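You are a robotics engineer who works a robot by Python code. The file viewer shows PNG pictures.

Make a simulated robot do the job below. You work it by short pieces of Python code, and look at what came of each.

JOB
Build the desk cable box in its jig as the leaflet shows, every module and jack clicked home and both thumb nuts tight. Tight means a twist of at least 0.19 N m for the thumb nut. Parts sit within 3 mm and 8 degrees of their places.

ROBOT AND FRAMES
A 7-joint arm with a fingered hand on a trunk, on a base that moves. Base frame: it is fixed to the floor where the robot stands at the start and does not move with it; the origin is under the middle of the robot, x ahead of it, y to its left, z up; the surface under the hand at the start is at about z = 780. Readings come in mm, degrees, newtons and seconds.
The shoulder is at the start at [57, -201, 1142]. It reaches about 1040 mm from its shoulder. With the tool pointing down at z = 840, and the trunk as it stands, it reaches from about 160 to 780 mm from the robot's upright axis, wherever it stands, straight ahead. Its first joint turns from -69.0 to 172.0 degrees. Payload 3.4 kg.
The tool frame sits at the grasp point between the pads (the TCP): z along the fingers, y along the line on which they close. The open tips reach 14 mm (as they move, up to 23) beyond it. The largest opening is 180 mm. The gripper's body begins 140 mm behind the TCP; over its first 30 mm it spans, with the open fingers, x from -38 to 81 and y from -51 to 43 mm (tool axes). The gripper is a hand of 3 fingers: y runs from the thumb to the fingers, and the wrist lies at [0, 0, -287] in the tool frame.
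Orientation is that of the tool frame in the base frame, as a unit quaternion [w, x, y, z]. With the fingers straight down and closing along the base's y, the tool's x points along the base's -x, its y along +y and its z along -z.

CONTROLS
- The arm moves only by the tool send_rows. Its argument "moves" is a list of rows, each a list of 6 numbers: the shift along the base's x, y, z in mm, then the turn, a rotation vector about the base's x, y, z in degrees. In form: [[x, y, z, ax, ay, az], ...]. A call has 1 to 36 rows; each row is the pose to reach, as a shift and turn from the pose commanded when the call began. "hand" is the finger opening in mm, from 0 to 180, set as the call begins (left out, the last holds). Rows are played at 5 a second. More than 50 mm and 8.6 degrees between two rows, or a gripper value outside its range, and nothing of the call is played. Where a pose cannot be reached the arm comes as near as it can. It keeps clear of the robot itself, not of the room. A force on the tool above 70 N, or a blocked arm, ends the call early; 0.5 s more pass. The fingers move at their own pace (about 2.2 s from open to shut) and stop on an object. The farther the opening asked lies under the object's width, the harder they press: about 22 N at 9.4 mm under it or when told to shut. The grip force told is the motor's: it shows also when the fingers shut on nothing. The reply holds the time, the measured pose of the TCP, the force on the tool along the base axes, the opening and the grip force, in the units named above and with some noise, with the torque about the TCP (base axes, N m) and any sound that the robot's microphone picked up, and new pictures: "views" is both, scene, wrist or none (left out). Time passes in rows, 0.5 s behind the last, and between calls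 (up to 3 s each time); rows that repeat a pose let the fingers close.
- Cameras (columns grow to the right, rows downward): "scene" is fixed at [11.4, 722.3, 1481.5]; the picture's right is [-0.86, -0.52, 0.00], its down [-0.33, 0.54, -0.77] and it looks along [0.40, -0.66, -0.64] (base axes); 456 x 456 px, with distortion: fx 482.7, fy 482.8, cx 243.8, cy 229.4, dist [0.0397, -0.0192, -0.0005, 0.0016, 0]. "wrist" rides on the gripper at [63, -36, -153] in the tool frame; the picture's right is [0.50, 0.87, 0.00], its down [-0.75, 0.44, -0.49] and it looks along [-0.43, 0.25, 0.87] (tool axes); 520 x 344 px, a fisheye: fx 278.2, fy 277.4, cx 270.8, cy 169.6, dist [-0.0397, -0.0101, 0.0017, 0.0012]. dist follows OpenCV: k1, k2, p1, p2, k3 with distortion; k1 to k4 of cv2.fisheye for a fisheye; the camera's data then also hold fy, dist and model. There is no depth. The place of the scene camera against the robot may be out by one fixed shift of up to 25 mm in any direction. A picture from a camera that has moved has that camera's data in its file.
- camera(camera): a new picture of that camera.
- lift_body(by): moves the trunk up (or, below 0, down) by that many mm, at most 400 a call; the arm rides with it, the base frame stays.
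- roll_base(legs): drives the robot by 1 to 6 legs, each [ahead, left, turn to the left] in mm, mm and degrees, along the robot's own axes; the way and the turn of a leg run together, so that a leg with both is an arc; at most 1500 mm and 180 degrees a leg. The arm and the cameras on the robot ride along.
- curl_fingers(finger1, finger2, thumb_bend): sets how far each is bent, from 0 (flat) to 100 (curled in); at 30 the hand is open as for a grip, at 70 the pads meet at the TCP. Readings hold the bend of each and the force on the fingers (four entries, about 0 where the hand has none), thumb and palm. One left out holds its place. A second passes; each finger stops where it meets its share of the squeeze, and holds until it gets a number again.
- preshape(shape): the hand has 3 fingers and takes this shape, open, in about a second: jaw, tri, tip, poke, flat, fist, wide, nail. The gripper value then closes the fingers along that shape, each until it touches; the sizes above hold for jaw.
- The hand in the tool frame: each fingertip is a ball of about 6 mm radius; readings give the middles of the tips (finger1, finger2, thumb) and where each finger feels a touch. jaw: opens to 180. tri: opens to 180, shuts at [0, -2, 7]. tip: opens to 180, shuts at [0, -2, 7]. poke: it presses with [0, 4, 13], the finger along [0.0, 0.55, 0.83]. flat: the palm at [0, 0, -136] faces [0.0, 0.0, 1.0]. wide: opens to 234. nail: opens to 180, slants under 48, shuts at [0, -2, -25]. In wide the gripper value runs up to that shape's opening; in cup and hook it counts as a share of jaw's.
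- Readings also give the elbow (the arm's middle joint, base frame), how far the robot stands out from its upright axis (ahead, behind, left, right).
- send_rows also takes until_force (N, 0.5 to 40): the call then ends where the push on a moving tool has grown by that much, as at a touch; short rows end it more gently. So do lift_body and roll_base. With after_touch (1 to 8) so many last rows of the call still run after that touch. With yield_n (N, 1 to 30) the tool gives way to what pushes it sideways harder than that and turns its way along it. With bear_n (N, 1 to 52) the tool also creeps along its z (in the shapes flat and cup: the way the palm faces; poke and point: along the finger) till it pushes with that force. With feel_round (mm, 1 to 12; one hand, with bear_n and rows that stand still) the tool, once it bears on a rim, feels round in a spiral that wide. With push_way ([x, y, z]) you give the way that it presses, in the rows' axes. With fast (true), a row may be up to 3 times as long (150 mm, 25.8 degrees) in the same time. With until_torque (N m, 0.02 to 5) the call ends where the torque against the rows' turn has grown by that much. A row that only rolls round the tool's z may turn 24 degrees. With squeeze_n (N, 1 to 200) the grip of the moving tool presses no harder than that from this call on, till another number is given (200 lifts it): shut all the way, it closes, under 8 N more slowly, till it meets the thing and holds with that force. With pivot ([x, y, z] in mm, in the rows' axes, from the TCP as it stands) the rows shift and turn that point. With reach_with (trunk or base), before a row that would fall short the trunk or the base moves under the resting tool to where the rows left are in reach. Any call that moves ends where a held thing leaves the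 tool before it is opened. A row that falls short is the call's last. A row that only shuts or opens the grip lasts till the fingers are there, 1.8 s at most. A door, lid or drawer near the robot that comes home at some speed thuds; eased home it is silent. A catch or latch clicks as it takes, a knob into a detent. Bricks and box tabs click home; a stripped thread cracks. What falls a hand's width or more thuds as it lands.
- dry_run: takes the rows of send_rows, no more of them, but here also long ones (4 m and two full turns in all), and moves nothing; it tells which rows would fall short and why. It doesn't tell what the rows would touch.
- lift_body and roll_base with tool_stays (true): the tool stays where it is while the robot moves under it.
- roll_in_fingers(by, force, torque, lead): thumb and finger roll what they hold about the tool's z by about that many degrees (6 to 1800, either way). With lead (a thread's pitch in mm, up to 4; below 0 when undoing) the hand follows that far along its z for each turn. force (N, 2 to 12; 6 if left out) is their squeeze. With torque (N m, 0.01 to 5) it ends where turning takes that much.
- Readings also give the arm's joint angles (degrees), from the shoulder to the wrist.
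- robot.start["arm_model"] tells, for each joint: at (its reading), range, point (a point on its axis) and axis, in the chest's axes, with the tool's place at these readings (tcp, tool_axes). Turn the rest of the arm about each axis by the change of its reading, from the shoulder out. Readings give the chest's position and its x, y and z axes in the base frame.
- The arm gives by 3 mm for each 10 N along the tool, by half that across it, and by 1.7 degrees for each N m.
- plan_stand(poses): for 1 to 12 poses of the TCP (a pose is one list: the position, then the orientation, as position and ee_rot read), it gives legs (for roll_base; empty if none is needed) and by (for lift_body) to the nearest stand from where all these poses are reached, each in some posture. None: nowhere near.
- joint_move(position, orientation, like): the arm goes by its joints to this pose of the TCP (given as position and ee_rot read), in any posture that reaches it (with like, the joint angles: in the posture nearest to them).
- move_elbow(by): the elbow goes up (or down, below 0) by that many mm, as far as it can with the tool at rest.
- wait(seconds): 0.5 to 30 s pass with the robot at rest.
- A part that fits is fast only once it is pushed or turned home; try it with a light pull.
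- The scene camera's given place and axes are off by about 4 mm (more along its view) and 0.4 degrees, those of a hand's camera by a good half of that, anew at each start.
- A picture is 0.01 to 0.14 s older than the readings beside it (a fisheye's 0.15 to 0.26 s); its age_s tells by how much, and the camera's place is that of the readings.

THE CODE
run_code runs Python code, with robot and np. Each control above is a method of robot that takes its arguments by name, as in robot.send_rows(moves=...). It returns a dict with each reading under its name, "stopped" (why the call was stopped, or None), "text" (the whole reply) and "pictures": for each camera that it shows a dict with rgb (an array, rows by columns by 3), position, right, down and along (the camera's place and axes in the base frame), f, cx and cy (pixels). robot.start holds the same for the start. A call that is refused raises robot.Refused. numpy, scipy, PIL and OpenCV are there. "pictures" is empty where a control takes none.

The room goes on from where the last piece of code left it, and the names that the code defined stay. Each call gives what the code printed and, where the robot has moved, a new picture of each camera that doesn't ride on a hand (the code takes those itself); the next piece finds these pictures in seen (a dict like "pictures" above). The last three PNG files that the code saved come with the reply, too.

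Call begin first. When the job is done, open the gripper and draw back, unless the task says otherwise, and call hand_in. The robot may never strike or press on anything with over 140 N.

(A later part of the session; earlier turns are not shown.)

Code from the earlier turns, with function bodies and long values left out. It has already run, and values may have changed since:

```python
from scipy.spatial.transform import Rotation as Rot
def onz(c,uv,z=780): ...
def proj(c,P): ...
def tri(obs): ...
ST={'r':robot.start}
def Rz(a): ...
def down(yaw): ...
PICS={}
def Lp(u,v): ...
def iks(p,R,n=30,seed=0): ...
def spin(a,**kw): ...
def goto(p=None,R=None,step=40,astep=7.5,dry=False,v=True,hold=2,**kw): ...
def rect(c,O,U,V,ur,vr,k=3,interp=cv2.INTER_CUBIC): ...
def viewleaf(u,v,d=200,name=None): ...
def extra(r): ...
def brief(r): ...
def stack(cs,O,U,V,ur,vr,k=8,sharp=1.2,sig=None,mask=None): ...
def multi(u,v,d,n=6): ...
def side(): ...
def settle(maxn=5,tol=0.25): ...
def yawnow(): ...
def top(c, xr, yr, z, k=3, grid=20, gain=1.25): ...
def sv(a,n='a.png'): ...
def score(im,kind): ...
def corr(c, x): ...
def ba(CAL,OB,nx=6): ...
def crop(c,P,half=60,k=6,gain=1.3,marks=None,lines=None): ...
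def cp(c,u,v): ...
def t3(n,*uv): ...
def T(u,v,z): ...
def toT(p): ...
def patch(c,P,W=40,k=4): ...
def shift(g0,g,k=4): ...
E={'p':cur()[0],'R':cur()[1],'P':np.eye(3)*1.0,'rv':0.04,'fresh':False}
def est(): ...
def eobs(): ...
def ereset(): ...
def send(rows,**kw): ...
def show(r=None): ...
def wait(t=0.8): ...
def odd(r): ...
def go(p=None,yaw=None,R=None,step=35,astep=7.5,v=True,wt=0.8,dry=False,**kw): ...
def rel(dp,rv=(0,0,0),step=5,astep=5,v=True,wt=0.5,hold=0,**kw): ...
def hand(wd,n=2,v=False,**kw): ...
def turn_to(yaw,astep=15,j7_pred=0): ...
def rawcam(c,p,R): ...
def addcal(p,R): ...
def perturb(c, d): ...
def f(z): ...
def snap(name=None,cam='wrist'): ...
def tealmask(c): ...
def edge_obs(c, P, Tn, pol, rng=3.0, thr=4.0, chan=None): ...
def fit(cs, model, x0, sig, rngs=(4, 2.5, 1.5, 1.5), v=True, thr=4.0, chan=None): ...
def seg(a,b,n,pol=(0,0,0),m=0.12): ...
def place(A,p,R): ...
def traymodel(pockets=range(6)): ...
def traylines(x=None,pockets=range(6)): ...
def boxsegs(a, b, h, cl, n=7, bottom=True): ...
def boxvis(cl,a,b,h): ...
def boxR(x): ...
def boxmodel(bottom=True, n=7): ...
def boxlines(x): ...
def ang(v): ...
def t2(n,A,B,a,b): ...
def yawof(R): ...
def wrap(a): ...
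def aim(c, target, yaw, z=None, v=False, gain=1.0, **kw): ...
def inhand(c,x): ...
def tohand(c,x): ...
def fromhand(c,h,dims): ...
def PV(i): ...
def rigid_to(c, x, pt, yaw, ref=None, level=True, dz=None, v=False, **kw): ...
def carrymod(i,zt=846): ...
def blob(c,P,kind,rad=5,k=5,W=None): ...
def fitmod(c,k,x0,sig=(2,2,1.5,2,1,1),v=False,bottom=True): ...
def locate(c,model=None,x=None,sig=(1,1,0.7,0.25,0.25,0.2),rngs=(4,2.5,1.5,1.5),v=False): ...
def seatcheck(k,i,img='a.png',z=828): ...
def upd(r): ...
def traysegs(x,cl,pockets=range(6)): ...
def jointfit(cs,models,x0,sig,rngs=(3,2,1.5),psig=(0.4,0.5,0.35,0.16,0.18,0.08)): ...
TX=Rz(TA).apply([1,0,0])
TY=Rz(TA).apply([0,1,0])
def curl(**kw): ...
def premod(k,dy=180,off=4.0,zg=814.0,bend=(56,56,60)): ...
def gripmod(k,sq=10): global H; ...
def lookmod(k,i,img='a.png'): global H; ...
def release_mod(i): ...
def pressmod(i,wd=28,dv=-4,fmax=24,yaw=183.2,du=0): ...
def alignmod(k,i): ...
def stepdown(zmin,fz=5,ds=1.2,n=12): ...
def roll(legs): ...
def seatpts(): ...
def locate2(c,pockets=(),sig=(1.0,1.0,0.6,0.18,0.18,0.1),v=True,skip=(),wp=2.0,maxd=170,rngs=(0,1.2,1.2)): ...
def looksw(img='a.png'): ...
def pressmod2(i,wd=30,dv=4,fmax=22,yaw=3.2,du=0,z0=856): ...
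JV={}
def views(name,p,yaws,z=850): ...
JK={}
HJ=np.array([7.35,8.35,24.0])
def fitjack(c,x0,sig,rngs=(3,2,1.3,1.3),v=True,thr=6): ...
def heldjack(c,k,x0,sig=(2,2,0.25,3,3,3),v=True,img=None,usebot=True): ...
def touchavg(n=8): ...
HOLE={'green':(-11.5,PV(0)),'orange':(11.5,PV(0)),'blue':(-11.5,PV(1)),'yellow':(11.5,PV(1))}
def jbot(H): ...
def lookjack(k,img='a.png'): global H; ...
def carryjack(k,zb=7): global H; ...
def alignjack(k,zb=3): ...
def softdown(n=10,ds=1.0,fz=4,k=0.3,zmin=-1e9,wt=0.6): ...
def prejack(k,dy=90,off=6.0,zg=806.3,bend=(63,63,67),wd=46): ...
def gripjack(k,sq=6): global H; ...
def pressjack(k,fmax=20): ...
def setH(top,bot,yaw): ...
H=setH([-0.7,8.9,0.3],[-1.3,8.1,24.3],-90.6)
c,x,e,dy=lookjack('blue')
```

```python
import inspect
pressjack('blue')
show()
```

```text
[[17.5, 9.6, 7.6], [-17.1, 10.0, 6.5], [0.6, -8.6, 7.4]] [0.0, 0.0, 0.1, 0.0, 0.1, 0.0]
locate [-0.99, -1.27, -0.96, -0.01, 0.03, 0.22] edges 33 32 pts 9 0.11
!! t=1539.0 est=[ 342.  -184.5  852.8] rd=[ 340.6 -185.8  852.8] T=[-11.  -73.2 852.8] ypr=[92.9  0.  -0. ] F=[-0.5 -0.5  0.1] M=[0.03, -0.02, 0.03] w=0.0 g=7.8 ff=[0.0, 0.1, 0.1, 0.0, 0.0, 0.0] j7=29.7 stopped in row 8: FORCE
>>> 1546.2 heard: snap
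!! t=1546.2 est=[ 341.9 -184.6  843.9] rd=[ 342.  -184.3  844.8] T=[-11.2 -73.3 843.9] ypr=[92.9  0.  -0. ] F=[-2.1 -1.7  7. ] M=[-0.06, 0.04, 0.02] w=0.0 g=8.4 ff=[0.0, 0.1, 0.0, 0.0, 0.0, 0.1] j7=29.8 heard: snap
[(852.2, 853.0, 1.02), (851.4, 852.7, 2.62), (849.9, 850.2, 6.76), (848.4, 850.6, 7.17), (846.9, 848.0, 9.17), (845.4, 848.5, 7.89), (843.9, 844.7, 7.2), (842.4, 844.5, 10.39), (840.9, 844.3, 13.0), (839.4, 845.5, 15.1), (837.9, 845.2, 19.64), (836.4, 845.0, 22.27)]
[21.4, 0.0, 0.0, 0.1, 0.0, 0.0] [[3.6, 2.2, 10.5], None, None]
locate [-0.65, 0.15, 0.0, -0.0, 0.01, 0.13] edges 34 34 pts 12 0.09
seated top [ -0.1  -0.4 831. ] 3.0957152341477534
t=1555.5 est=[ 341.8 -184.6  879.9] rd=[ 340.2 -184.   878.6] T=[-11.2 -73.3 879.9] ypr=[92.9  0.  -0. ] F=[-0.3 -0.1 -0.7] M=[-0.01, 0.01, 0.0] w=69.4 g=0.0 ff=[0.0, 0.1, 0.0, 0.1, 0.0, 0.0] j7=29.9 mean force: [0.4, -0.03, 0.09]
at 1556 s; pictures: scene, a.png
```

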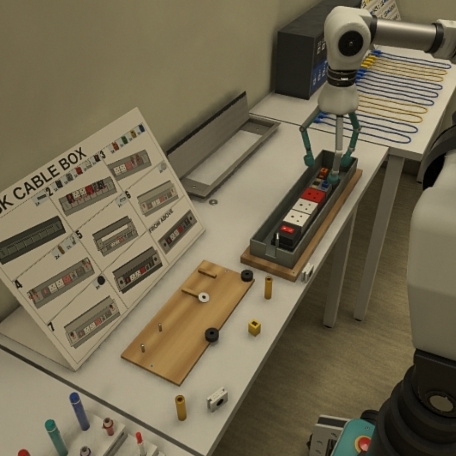

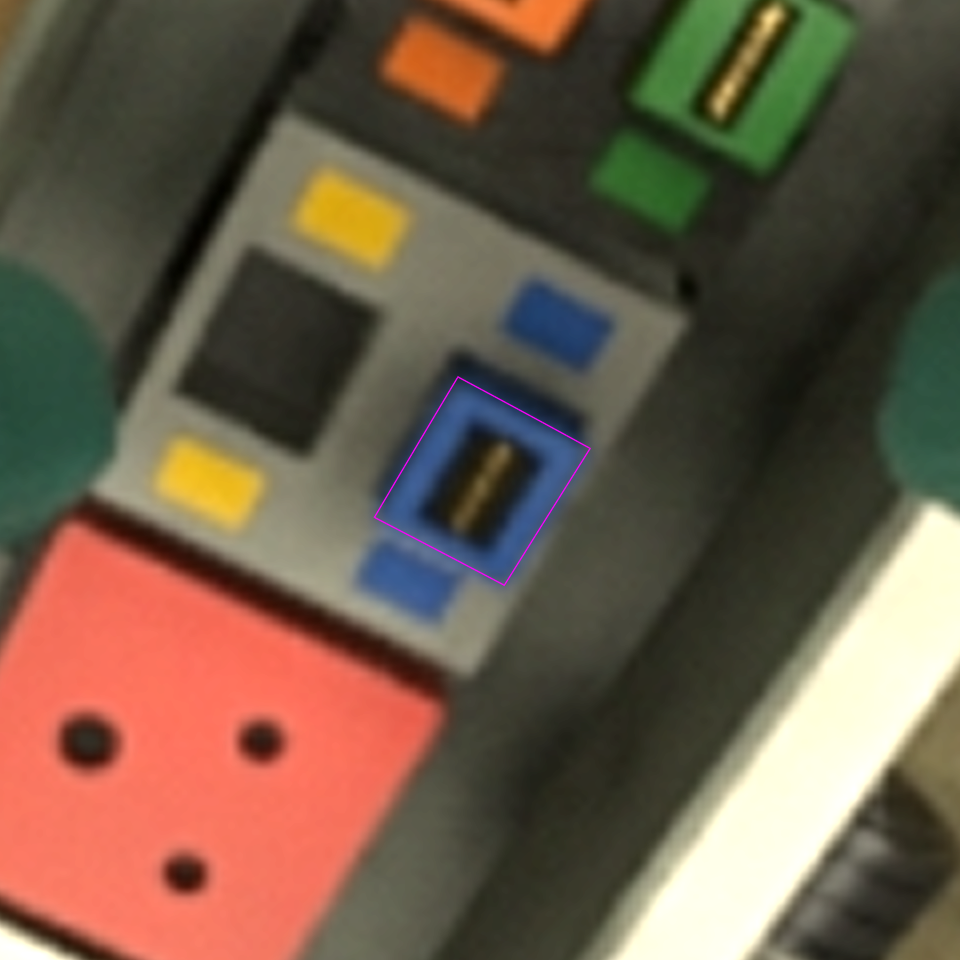

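```python
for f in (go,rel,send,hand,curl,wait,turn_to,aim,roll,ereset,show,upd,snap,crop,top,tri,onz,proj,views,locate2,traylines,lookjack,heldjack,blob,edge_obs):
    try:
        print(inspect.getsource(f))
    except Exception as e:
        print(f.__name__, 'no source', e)
print(JK, HOLE)
c=prejack('yellow')
show()
```

```text
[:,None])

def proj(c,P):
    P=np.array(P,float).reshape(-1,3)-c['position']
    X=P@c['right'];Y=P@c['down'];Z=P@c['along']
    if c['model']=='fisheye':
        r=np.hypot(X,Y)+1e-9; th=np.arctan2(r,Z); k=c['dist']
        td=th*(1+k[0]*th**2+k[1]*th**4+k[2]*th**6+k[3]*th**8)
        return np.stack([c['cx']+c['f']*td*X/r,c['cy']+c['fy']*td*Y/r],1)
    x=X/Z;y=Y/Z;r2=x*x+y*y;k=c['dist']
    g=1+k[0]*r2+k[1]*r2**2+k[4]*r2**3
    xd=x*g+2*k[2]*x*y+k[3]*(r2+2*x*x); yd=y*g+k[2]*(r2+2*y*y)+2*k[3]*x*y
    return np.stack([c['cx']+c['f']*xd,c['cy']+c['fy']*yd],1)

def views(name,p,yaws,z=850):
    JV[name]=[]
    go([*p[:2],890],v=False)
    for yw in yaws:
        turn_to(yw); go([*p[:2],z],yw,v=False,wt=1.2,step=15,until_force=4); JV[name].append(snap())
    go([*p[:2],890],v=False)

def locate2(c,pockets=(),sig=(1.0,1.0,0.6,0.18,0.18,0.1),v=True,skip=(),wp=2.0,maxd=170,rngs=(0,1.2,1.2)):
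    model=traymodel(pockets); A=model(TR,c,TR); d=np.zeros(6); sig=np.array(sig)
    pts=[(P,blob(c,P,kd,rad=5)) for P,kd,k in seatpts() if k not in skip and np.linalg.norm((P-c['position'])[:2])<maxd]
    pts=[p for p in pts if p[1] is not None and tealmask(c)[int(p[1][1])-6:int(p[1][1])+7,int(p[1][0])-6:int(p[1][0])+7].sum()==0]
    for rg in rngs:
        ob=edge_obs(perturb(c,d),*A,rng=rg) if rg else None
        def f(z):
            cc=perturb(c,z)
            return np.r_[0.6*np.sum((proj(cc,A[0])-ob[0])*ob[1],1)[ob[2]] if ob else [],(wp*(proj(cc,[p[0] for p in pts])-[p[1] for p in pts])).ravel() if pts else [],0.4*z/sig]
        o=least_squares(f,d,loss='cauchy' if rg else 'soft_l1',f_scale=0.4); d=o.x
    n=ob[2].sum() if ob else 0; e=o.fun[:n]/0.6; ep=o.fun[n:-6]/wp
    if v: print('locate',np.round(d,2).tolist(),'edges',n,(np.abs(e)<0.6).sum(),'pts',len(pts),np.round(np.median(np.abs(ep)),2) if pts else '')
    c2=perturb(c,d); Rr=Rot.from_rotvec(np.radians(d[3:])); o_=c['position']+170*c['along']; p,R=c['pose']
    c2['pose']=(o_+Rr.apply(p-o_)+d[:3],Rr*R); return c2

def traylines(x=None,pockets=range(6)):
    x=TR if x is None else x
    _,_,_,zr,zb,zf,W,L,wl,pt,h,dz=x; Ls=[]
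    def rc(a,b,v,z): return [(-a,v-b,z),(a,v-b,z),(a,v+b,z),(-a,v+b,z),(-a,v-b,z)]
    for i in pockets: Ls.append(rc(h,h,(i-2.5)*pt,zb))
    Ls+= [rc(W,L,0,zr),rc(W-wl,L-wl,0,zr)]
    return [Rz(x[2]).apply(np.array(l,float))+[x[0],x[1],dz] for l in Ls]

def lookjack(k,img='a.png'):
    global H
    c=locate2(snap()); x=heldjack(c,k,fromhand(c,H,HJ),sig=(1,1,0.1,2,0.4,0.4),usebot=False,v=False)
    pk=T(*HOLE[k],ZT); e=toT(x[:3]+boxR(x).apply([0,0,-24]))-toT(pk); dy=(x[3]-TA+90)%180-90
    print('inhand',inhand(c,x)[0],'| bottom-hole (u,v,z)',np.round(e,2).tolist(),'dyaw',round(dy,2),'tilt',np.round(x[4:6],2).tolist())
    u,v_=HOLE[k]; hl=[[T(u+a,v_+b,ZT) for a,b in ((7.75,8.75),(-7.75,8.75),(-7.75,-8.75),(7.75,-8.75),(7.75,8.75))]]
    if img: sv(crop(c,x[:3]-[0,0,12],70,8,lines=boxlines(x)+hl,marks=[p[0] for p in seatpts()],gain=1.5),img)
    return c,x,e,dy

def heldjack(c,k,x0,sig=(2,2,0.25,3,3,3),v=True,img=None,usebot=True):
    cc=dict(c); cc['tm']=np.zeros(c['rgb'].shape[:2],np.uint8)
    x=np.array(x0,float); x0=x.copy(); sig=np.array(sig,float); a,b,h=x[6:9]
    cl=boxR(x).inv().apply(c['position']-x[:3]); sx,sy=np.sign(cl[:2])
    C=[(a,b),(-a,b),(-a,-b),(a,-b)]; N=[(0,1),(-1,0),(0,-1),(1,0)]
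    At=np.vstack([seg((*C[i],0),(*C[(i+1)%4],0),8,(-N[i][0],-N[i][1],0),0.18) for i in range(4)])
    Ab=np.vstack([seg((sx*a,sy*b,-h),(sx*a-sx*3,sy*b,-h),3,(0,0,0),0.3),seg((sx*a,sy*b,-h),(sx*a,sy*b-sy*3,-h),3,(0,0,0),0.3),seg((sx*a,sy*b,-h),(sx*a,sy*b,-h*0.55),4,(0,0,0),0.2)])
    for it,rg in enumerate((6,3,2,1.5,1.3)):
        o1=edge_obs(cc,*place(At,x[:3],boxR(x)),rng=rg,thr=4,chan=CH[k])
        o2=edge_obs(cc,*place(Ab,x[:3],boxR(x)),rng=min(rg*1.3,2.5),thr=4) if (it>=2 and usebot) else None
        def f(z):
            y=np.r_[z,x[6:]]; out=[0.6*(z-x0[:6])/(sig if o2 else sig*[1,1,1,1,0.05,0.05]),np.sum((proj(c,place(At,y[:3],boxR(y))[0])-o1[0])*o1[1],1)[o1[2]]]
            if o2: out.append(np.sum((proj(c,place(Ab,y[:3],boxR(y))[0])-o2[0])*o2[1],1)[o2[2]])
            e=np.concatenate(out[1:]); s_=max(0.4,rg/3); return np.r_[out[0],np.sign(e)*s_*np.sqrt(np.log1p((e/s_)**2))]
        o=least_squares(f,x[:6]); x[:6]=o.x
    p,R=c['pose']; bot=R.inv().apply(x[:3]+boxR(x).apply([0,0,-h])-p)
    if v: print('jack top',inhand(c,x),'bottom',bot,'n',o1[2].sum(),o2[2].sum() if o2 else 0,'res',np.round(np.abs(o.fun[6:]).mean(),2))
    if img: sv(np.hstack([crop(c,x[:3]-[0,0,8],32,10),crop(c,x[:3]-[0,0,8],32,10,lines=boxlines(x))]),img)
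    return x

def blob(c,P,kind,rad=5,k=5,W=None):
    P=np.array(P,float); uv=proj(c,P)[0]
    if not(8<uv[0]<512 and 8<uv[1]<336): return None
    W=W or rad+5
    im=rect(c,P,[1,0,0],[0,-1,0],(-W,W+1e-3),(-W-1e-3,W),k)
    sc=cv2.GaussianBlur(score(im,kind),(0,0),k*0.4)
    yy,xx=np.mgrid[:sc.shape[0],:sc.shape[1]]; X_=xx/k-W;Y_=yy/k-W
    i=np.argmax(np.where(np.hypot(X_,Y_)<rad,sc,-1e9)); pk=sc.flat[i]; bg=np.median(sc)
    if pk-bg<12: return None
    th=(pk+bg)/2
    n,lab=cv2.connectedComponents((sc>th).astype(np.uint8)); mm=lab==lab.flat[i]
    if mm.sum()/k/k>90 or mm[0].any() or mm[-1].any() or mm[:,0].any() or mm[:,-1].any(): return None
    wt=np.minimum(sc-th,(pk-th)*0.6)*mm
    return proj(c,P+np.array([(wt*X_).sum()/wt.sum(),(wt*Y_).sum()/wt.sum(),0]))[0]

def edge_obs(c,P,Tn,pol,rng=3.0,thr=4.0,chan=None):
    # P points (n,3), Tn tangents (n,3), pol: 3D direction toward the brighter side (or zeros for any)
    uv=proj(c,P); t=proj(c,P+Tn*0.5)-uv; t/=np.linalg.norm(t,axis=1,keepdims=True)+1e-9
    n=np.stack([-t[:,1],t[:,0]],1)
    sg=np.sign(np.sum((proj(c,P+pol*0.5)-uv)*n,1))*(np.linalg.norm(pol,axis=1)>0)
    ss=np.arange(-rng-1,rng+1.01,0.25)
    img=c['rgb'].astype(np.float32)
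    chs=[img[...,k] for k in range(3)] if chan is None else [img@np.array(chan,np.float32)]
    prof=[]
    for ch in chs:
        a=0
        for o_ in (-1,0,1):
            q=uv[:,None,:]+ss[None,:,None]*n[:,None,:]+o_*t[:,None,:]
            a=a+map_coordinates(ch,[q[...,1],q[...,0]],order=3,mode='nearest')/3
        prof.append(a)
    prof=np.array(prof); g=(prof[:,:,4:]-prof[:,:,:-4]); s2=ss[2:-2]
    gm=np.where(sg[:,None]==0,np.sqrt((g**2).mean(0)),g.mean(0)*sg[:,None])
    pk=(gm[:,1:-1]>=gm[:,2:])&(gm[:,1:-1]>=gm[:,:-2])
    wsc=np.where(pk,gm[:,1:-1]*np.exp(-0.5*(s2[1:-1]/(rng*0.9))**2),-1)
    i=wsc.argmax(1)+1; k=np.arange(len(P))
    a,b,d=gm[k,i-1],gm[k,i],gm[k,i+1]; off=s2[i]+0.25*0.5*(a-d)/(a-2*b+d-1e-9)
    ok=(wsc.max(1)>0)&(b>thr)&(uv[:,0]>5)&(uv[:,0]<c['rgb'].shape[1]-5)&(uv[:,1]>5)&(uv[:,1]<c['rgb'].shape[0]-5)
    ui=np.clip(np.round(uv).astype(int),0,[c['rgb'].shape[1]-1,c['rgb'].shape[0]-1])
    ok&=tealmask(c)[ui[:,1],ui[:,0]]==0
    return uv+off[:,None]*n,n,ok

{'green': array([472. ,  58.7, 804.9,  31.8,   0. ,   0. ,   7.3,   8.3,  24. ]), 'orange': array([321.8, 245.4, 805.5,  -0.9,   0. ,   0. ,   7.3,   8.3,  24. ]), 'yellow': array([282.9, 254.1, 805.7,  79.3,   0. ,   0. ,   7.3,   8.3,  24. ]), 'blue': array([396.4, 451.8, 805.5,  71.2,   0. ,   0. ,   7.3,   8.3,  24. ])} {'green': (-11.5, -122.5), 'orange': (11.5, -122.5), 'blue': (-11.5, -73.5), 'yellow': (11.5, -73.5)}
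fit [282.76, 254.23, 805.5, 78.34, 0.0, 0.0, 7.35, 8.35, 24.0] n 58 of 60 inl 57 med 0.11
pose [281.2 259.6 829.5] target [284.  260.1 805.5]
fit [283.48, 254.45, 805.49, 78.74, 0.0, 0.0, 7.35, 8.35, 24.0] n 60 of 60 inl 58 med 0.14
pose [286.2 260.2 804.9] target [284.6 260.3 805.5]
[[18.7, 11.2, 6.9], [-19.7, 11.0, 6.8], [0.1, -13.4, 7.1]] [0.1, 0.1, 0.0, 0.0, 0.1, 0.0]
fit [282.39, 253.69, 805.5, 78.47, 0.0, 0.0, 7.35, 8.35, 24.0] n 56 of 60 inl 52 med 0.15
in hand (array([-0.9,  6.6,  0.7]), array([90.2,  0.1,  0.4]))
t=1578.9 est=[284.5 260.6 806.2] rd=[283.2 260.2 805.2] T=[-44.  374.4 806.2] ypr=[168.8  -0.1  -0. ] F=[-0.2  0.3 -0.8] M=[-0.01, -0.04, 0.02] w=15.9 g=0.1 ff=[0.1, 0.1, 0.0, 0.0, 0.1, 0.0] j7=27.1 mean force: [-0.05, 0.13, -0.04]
at 1579 s; pictures: scene, a.png, b.png
```

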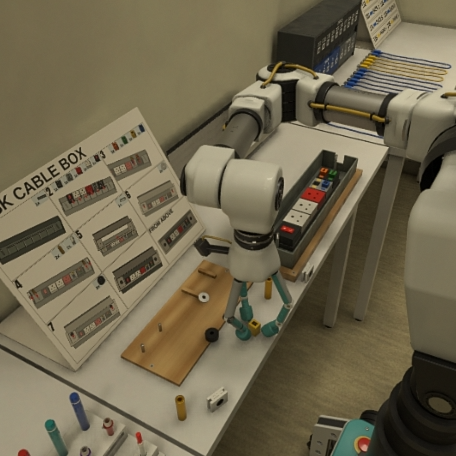

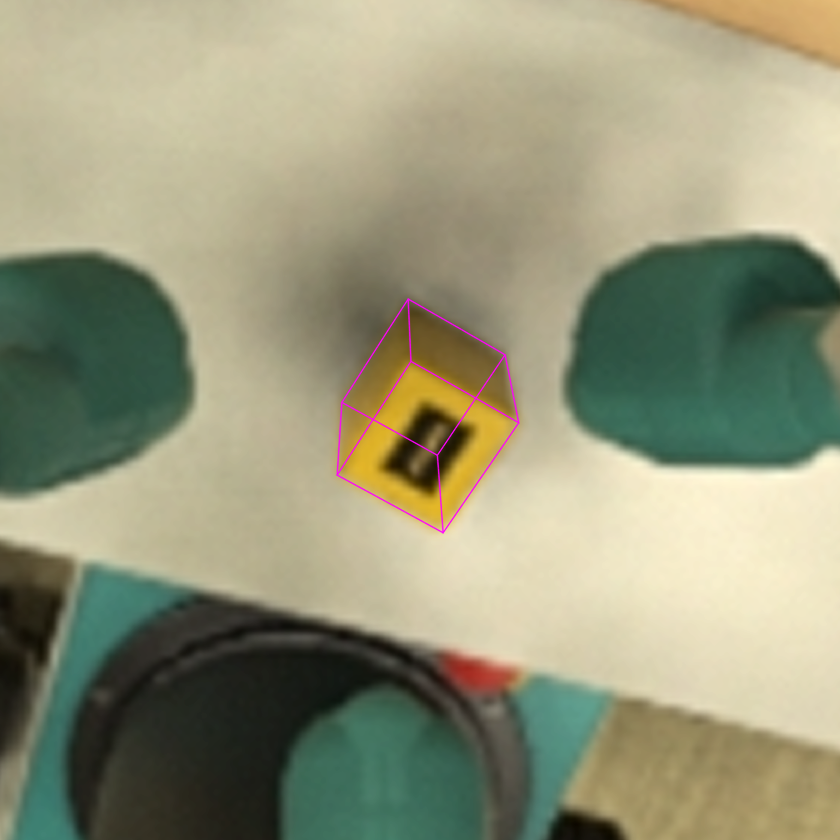

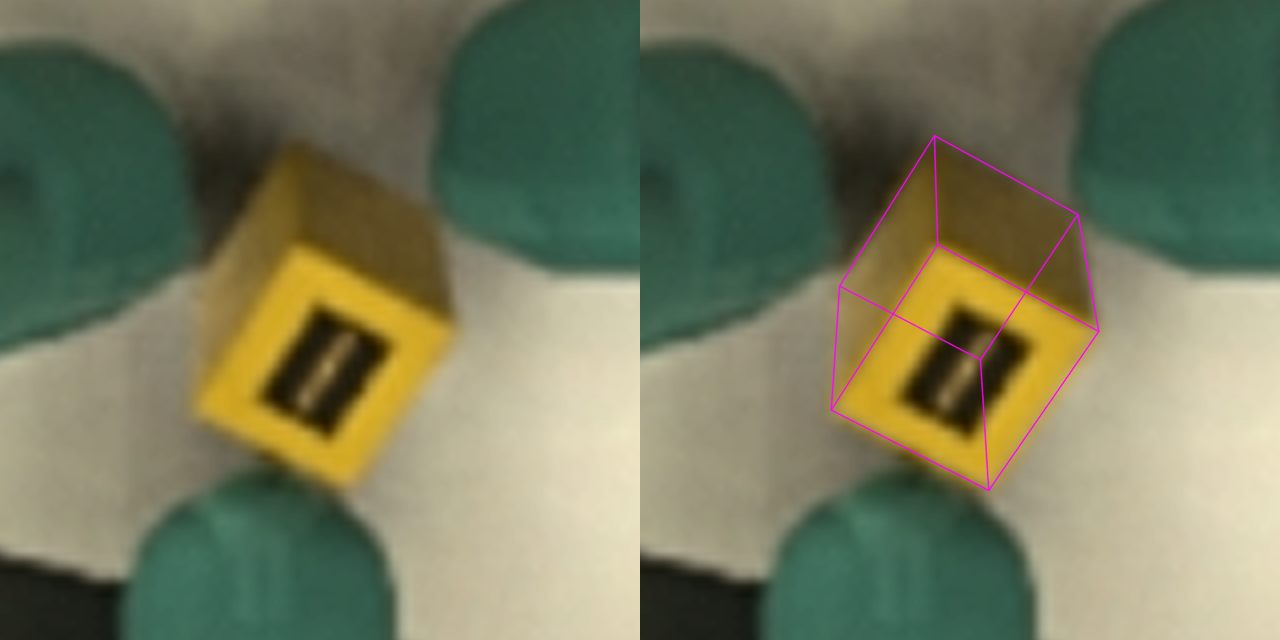

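```python
gripjack('yellow')
```

```text
t=1581.3 est=[284.5 260.6 806.2] rd=[283.2 260.2 805.2] T=[-44.  374.4 806.2] ypr=[168.8  -0.1  -0. ] F=[ 0.   0.  -0.6] M=[0.02, 0.04, 0.02] w=8.4 g=6.4 ff=[4.6, 4.5, 0.0, 0.0, 5.1, 0.1] j7=27.1 mean force: [0.35, 0.18, -0.17] | touch: [[7.8, 6.6, 7.4], [-8.7, 8.2, 6.7], [-0.1, 1.1, 6.6]]
touch centre 0.33000000000000096 8.11 z0 0.676820342358269
jack top (array([-0.3,  8.7,  0.3]), array([88.9,  1. , -1.4])) bottom [-0.9  9.1 24.3] n 31 10 res 0.24
at 1587 s; pictures: scene, b.png
```

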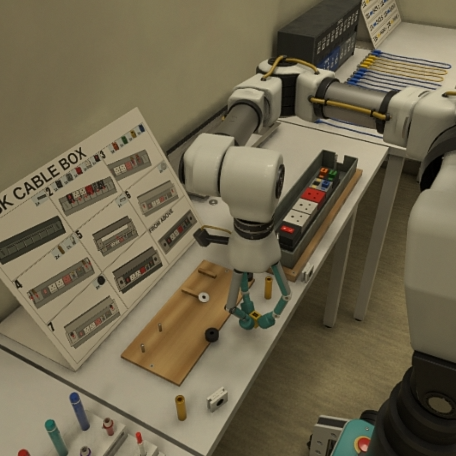

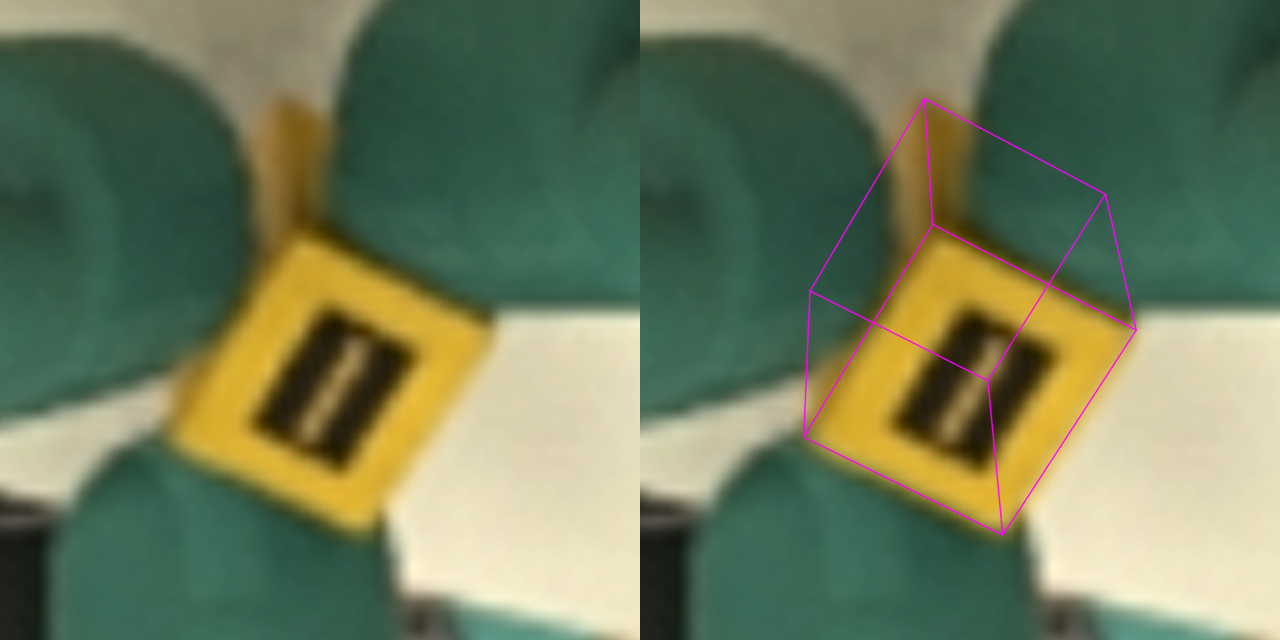

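```python
carryjack('yellow',zb=11); c,x,e,dy=alignjack('yellow'); show()
```

```text
t=1602.8 est=[ 373.1 -183.5  857.8] rd=[ 372.5 -182.7  855.8] T=[ 20.1 -73.9 857.8] ypr=[92.1  1.4 -1. ] F=[ 0.   0.6 -0.1] M=[0.0, 0.0, 0.01] w=8.8 g=5.8 ff=[5.8, 5.8, 0.0, 0.0, 3.1, 0.1] j7=31.3 mean force: [-0.02, -0.01, -0.21] | touch: [[9.1, 8.7, 7.2], [-7.8, 7.7, 7.0], [-0.2, 0.6, 7.5]]
locate [-0.48, 0.48, -0.23, -0.07, 0.03, 0.17] edges 37 37 pts 5 0.1
inhand [-0.3  9.1  0.3] | bottom-hole (u,v,z) [-0.33, -0.53, 10.74] dyaw 0.01 tilt [0.18, -0.12]
locate [0.15, -0.31, -1.59, -0.09, 0.03, 0.07] edges 37 37 pts 5 0.09
inhand [-0.2  9.3  0.2] | bottom-hole (u,v,z) [-0.76, 0.08, 3.48] dyaw 0.2 tilt [0.14, -0.12]
locate [-0.2, -0.27, -0.66, -0.08, 0.03, 0.25] edges 37 37 pts 5 0.13
inhand [-0.3  9.2  0.3] | bottom-hole (u,v,z) [-0.24, -0.16, 2.11] dyaw -0.04 tilt [0.23, -0.16]
t=1607.1 est=[ 373.9 -182.9  849.6] rd=[ 372.2 -184.9  847.5] T=[ 20.9 -73.4 849.6] ypr=[92.1  1.4 -1. ] F=[-0.2  0.2 -0.6] M=[0.03, 0.02, -0.04] w=8.8 g=6.5 ff=[5.8, 5.7, 0.1, 0.0, 3.2, 0.0] j7=31.4 mean force: [-0.02, 0.18, 0.03] | touch: [[9.2, 8.3, 7.2], [-7.9, 8.4, 6.1], [-0.1, 0.8, 7.0]]
at 1607 s; pictures: scene, a.png
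```

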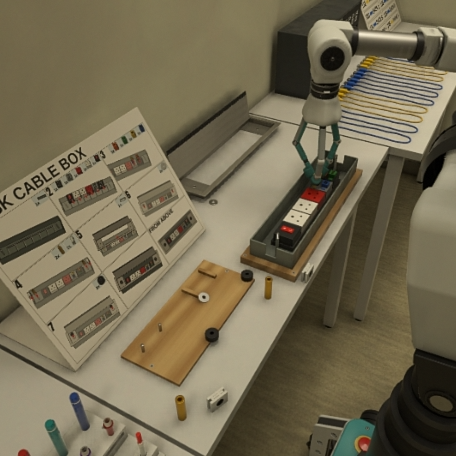

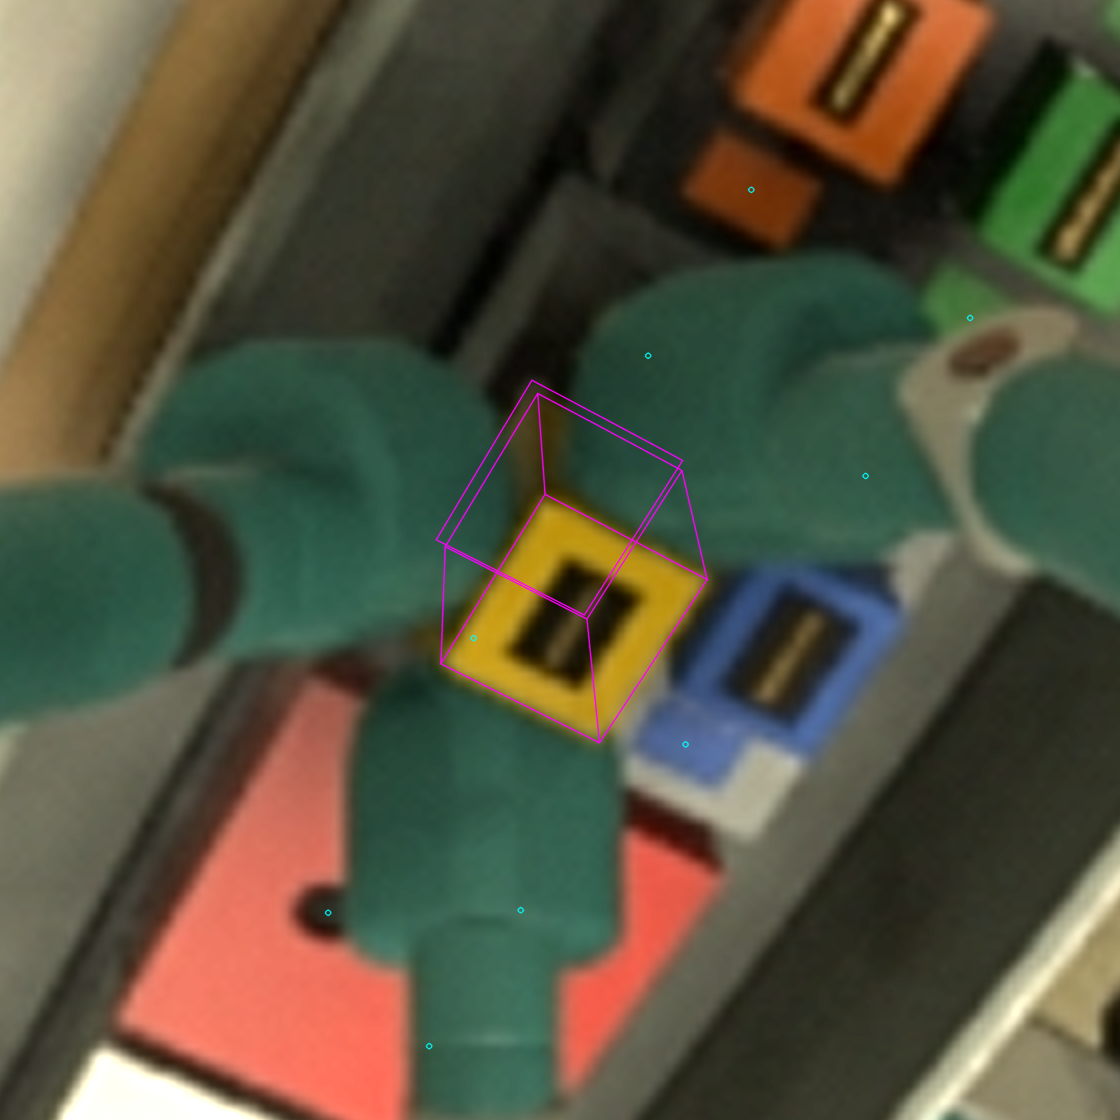

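```python
softdown(11,fz=3); c,x,e,dy=lookjack('yellow')
```

```text
848.5 [372.8, -182.2, 847.6] [-0.1  0.2 -0.3] [5.9, 5.7] 3.2
847.5 [373.2, -182.5, 847.1] [ 0.  -0.1 -0. ] [5.9, 5.7] 3.1
846.5 [374.9, -183.2, 847.2] [ 0.1 -0.1  0. ] [5.8, 5.6] 3.2
845.7 [374.9, -183.2, 847.2] [-0.1  0.3 -0.1] [5.8, 5.8] 3.3
844.8 [374.0, -183.0, 846.7] [-0.   0.2 -0.3] [5.7, 5.7] 3.2
843.9 [374.8, -182.4, 844.8] [-0.5 -0.3  2.1] [6.1, 6.0] 3.2
842.9 [374.0, -182.8, 845.4] [-0.3  0.1  4.5] [6.4, 6.2] 3.4
locate [-1.9, -0.03, -0.0, -0.36, 0.02, 0.28] edges 37 37 pts 4 0.08
inhand [-0.2  9.5  0.2] | bottom-hole (u,v,z) [0.24, 0.4, -2.25] dyaw 0.63 tilt [0.18, -0.27]
at 1615 s; pictures: scene, a.png
```

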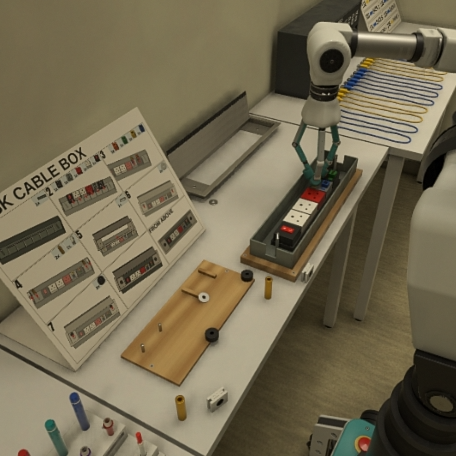

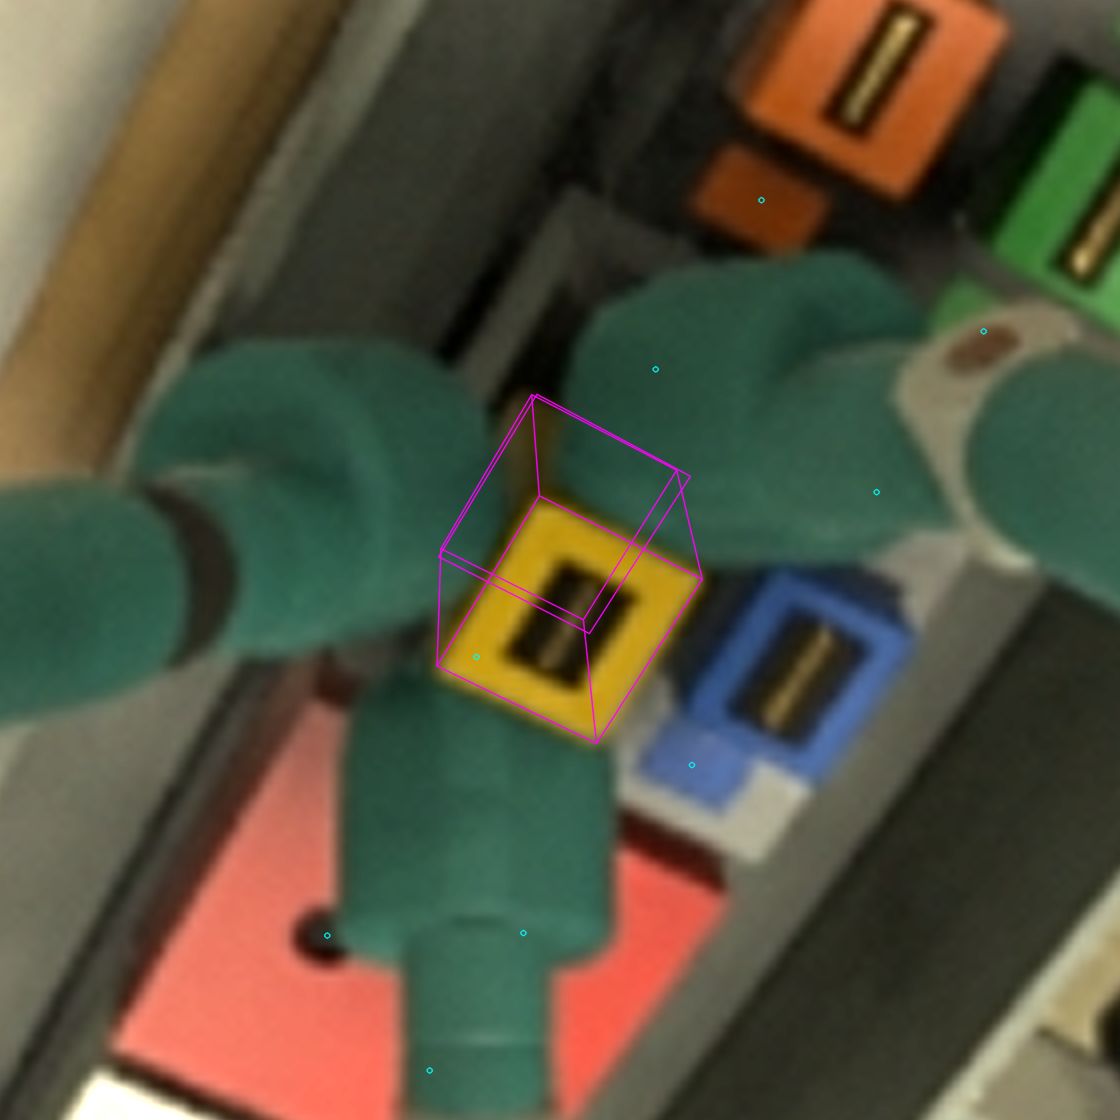

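```python
def peck(d,up_=3.5,n=7,fz=2.0):
    rel([0,0,up_],step=2,v=False,wt=0.5); rel(d[0]*TX+d[1]*TY,(0,0,d[2] if len(d)>2 else 0),step=2,v=False,wt=0.7)
    out=[]
    for j in range(n):
        rel([0,0,-1],v=False,wt=0.6); F=np.array(ST['r']['mean force']); out.append((round(E['p'][2],1).item(),F.round(1).tolist()))
        if F[2]>fz: break
    print(d,out); return F[2]<=fz
ok=peck((-1.0,-0.4,-0.6),up_=4.5,n=8)
c,x,e,dy=lookjack('yellow')
```

```text
(-1.0, -0.4, -0.6) [(846.4, [-0.0, 0.2, 0.0]), (845.5, [0.0, 0.0, -0.2]), (844.5, [0.5, 0.2, 1.0]), (843.5, [0.9, 1.1, 2.2])]
locate [-0.45, -0.86, -0.27, -0.24, 0.03, 0.28] edges 37 37 pts 5 0.07
inhand [-0.8  9.   0.2] | bottom-hole (u,v,z) [-1.26, 0.44, -2.42] dyaw -0.33 tilt [0.15, -0.12]
at 1622 s; pictures: scene, a.png
```

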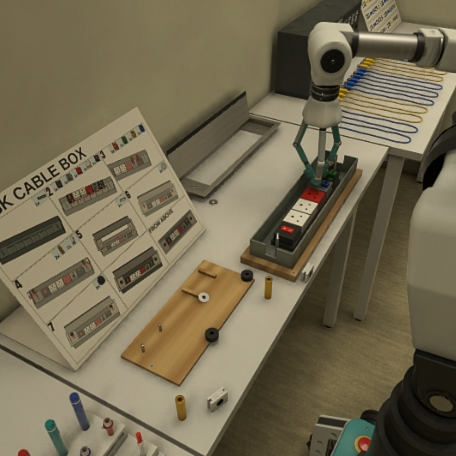

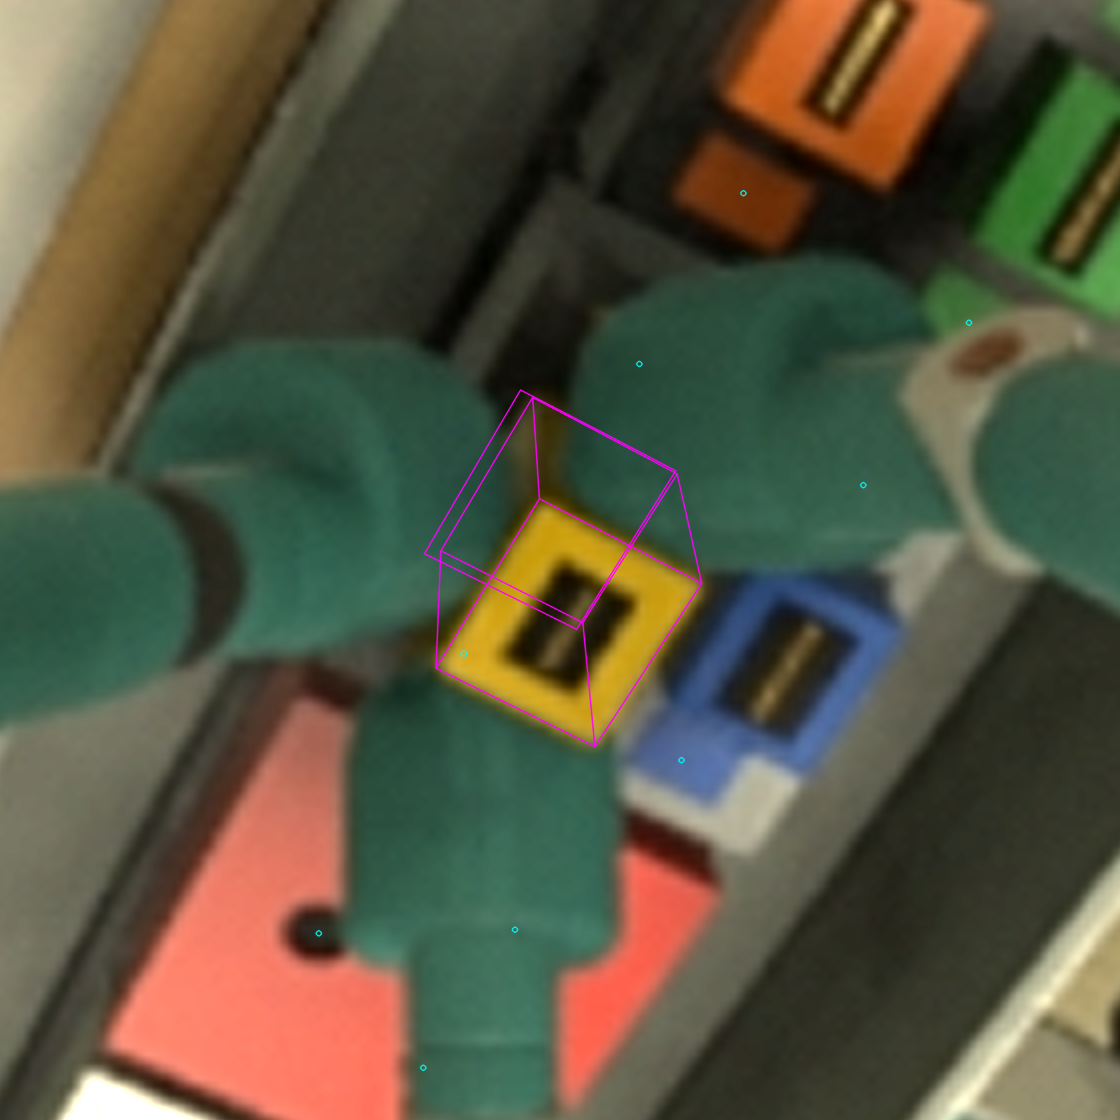

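```python
ok=peck((0.8,0.9,0.0),up_=3.5,n=9,fz=3)
c,x,e,dy=lookjack('yellow')
```

```text
(0.8, 0.9, 0.0) [(845.9, [0.0, 0.5, -0.4]), (844.9, [0.1, -0.3, -0.3]), (843.9, [-0.7, -0.1, 1.5]), (842.9, [0.0, -0.3, 0.2]), (841.9, [-0.4, 0.2, 0.2]), (840.9, [-0.2, -0.8, 1.5]), (839.9, [0.4, 0.4, 2.6]), (838.9, [0.5, 0.1, 3.0])]
locate [-0.34, 0.93, -0.88, -0.23, 0.03, 0.19] edges 36 36 pts 4 0.13
inhand [-0.5  9.5  0.2] | bottom-hole (u,v,z) [-0.13, 1.29, -6.88] dyaw -0.61 tilt [0.24, -0.12]
at 1634 s; pictures: scene, a.png
```

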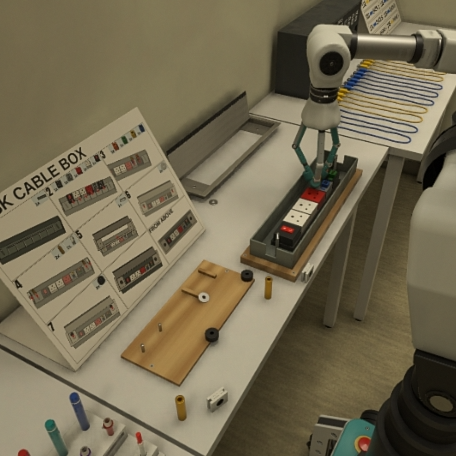

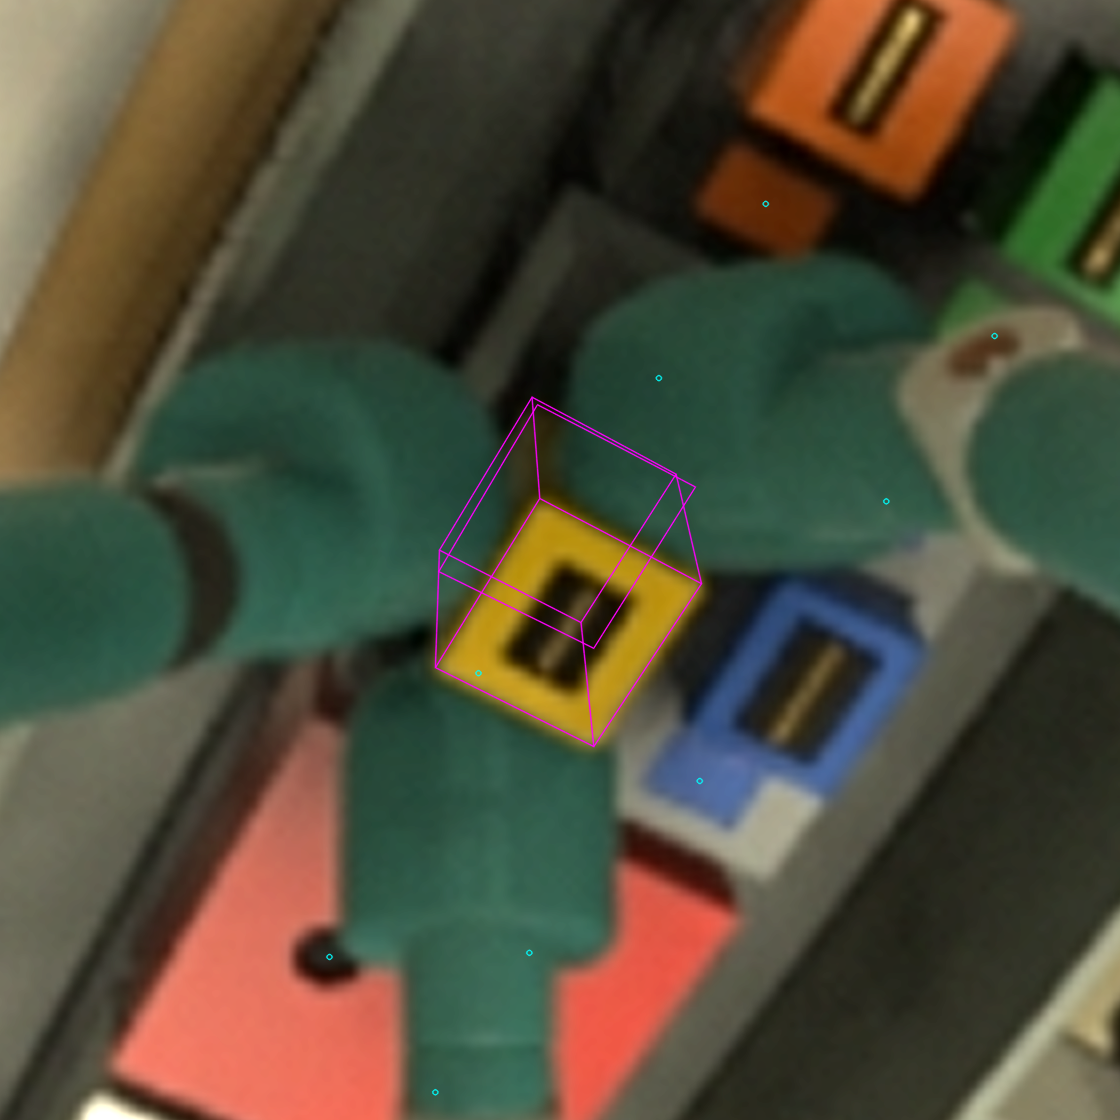

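```python
rel([0,0,-1.2],v=True,wt=0.6)
pressjack('yellow'); show()
```

```text
t=1635.0 est=[ 373.6 -182.5  837.7] rd=[ 374.4 -182.3  839. ] T=[ 20.6 -72.9 837.7] ypr=[91.5  1.4 -0.9] F=[-0.2  0.   3.6] M=[0.0, -0.01, 0.01] w=8.9 g=5.9 ff=[6.5, 6.6, 0.1, 0.1, 2.9, 0.1] j7=31.9 mean force: [-0.24, -0.45, 4.55] | touch: [[9.3, 7.5, 5.9], [-8.1, 8.0, 5.8], [0.2, 0.6, 5.0]]
[[17.1, 10.2, 6.6], [-16.7, 9.6, 7.0], [0.1, -8.3, 7.8]] [0.0, 0.0, 0.0, 0.0, 0.0, 0.0]
locate [-0.63, 0.04, 0.31, -0.15, 0.07, 0.22] edges 37 37 pts 8 0.09
!! t=1644.6 est=[ 363.8 -183.   854.3] rd=[ 364.5 -182.1  854.3] T=[ 10.8 -72.9 854.3] ypr=[93.  0.  0.] F=[-0.6  0.1  1. ] M=[0.0, -0.02, 0.0] w=0.4 g=7.8 ff=[0.0, 0.1, 0.0, 0.1, 0.0, 0.0] j7=29.4 stopped in row 8: FORCE
>>> 1653.9 heard: snap
!! t=1653.9 est=[ 363.9 -183.1  841.3] rd=[ 363.8 -183.5  845.1] T=[ 10.8 -73.  841.3] ypr=[93.  0.  0.] F=[ 0.9 -1.1  8.3] M=[-0.08, -0.01, -0.03] w=0.4 g=8.7 ff=[0.0, 0.1, 0.0, 0.1, 0.1, 0.1] j7=29.2 heard: snap
[(853.2, 853.5, -0.21), (851.8, 851.9, 1.74), (850.3, 851.1, 3.52), (848.8, 850.6, 4.88), (847.3, 850.3, 7.23), (845.8, 850.0, 9.24), (844.3, 849.7, 9.68), (842.8, 847.4, 8.21), (841.3, 845.0, 9.2), (839.8, 844.6, 11.93), (838.3, 846.4, 12.96), (836.8, 846.2, 16.56), (835.3, 846.1, 19.52), (833.8, 844.0, 24.01)]
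[0.1, 0.0, 0.0, 0.0, 0.1, 0.0] None
locate [-0.95, 0.44, -0.15, -0.1, 0.05, 0.12] edges 37 37 pts 10 0.1
seated top [  0.   -0.  831.8] 3.150749965224437
t=1663.3 est=[ 363.9 -183.   880.3] rd=[ 364.  -181.5  881.2] T=[ 10.8 -72.9 880.3] ypr=[93.  0. -0.] F=[ 0.8 -0.6  0.1] M=[0.0, 0.01, 0.0] w=69.4 g=0.0 ff=[0.1, 0.0, 0.1, 0.0, 0.1, 0.0] j7=29.7 mean force: [-0.17, -0.13, 0.28]
at 1663 s; pictures: scene, a.png
```

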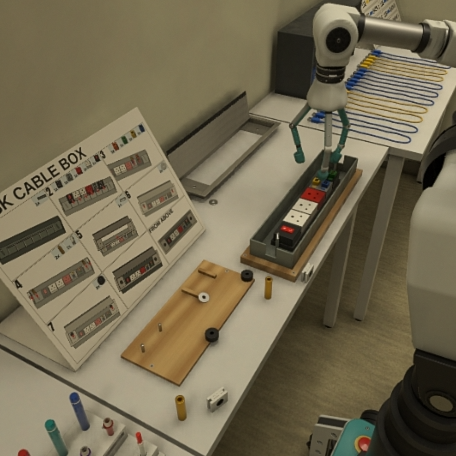

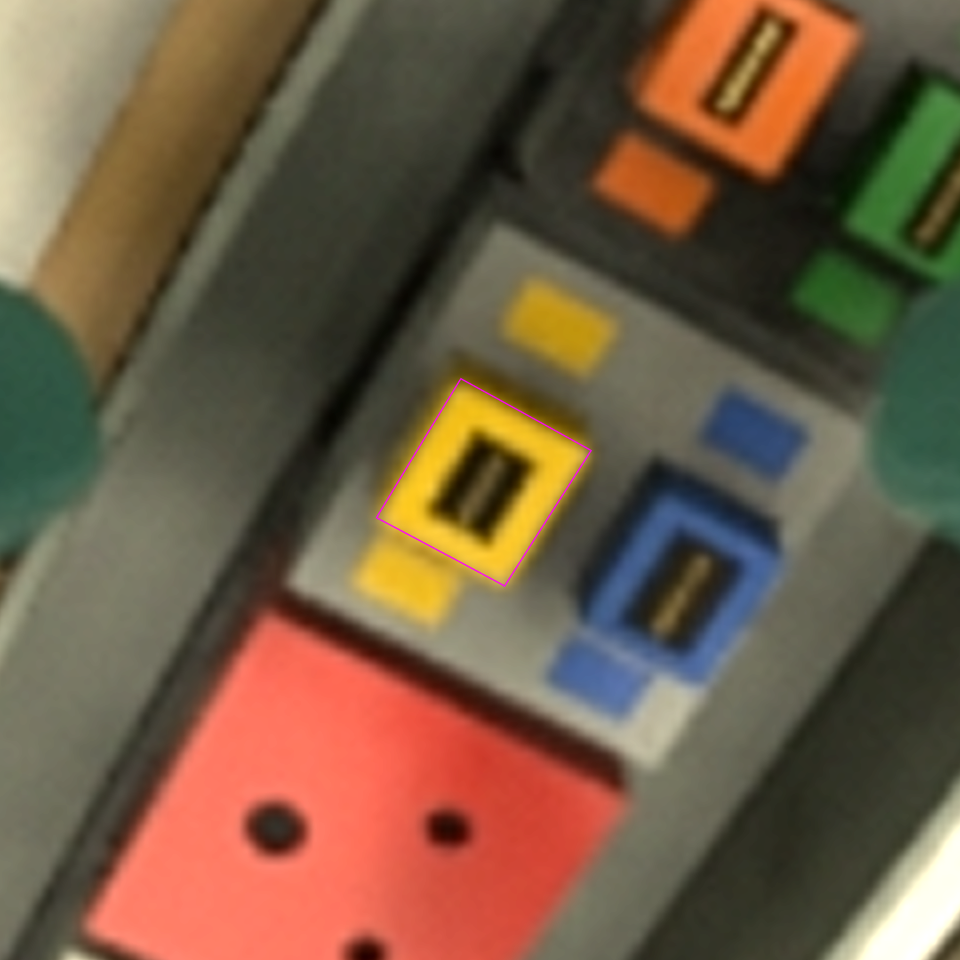

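```python
print(PICS.keys(), JV.keys())
hand(110)
go([*T(0,-174,0)[:2],895],93,v=False,wt=1)
JV['endR']=[]
for yw in (3,93,183,273):
    turn_to(yw); go([*T(0,-180,0)[:2],885],yw,v=False,wt=1.2,until_force=3); JV['endR'].append(locate2(snap()))
sv(np.vstack([np.hstack([crop(c,T(0,-185,822),60,5,gain=1.6) for c in JV['endR'][:2]]),np.hstack([crop(c,T(0,-185,822),60,5,gain=1.6) for c in JV['endR'][2:]])]),'a.png')
show()
```

```text
dict_keys(['o1', 'o2', 'L1', 'L2', 'L3', 's1', 's2', 's3', 's4']) dict_keys(['green', 'oy'])
locate [-0.39, -0.33, -0.05, -0.13, 0.01, 0.01] edges 26 26 pts 4 0.1
locate [-1.14, -2.49, -0.94, -0.1, 0.04, 0.04] edges 36 36 pts 4 0.15
locate [0.57, -1.89, 0.08, -0.16, -0.0, 0.19] edges 40 40 pts 7 0.09
locate [-0.83, 0.28, -0.01, -0.07, 0.01, 0.12] edges 24 24 pts 6 0.23
t=1683.8 est=[ 358.9 -290.5  885. ] rd=[ 359.8 -290.5  885.4] T=[  -0. -180.  885.] ypr=[-87.   0.   0.] F=[-0.3  0.3  0.3] M=[-0.01, 0.05, -0.01] w=110.2 g=0.0 ff=[0.0, 0.0, 0.1, 0.0, 0.0, 0.0] j7=-169.8 mean force: [-0.04, 0.05, -0.16]
at 1684 s; pictures: scene, a.png
```

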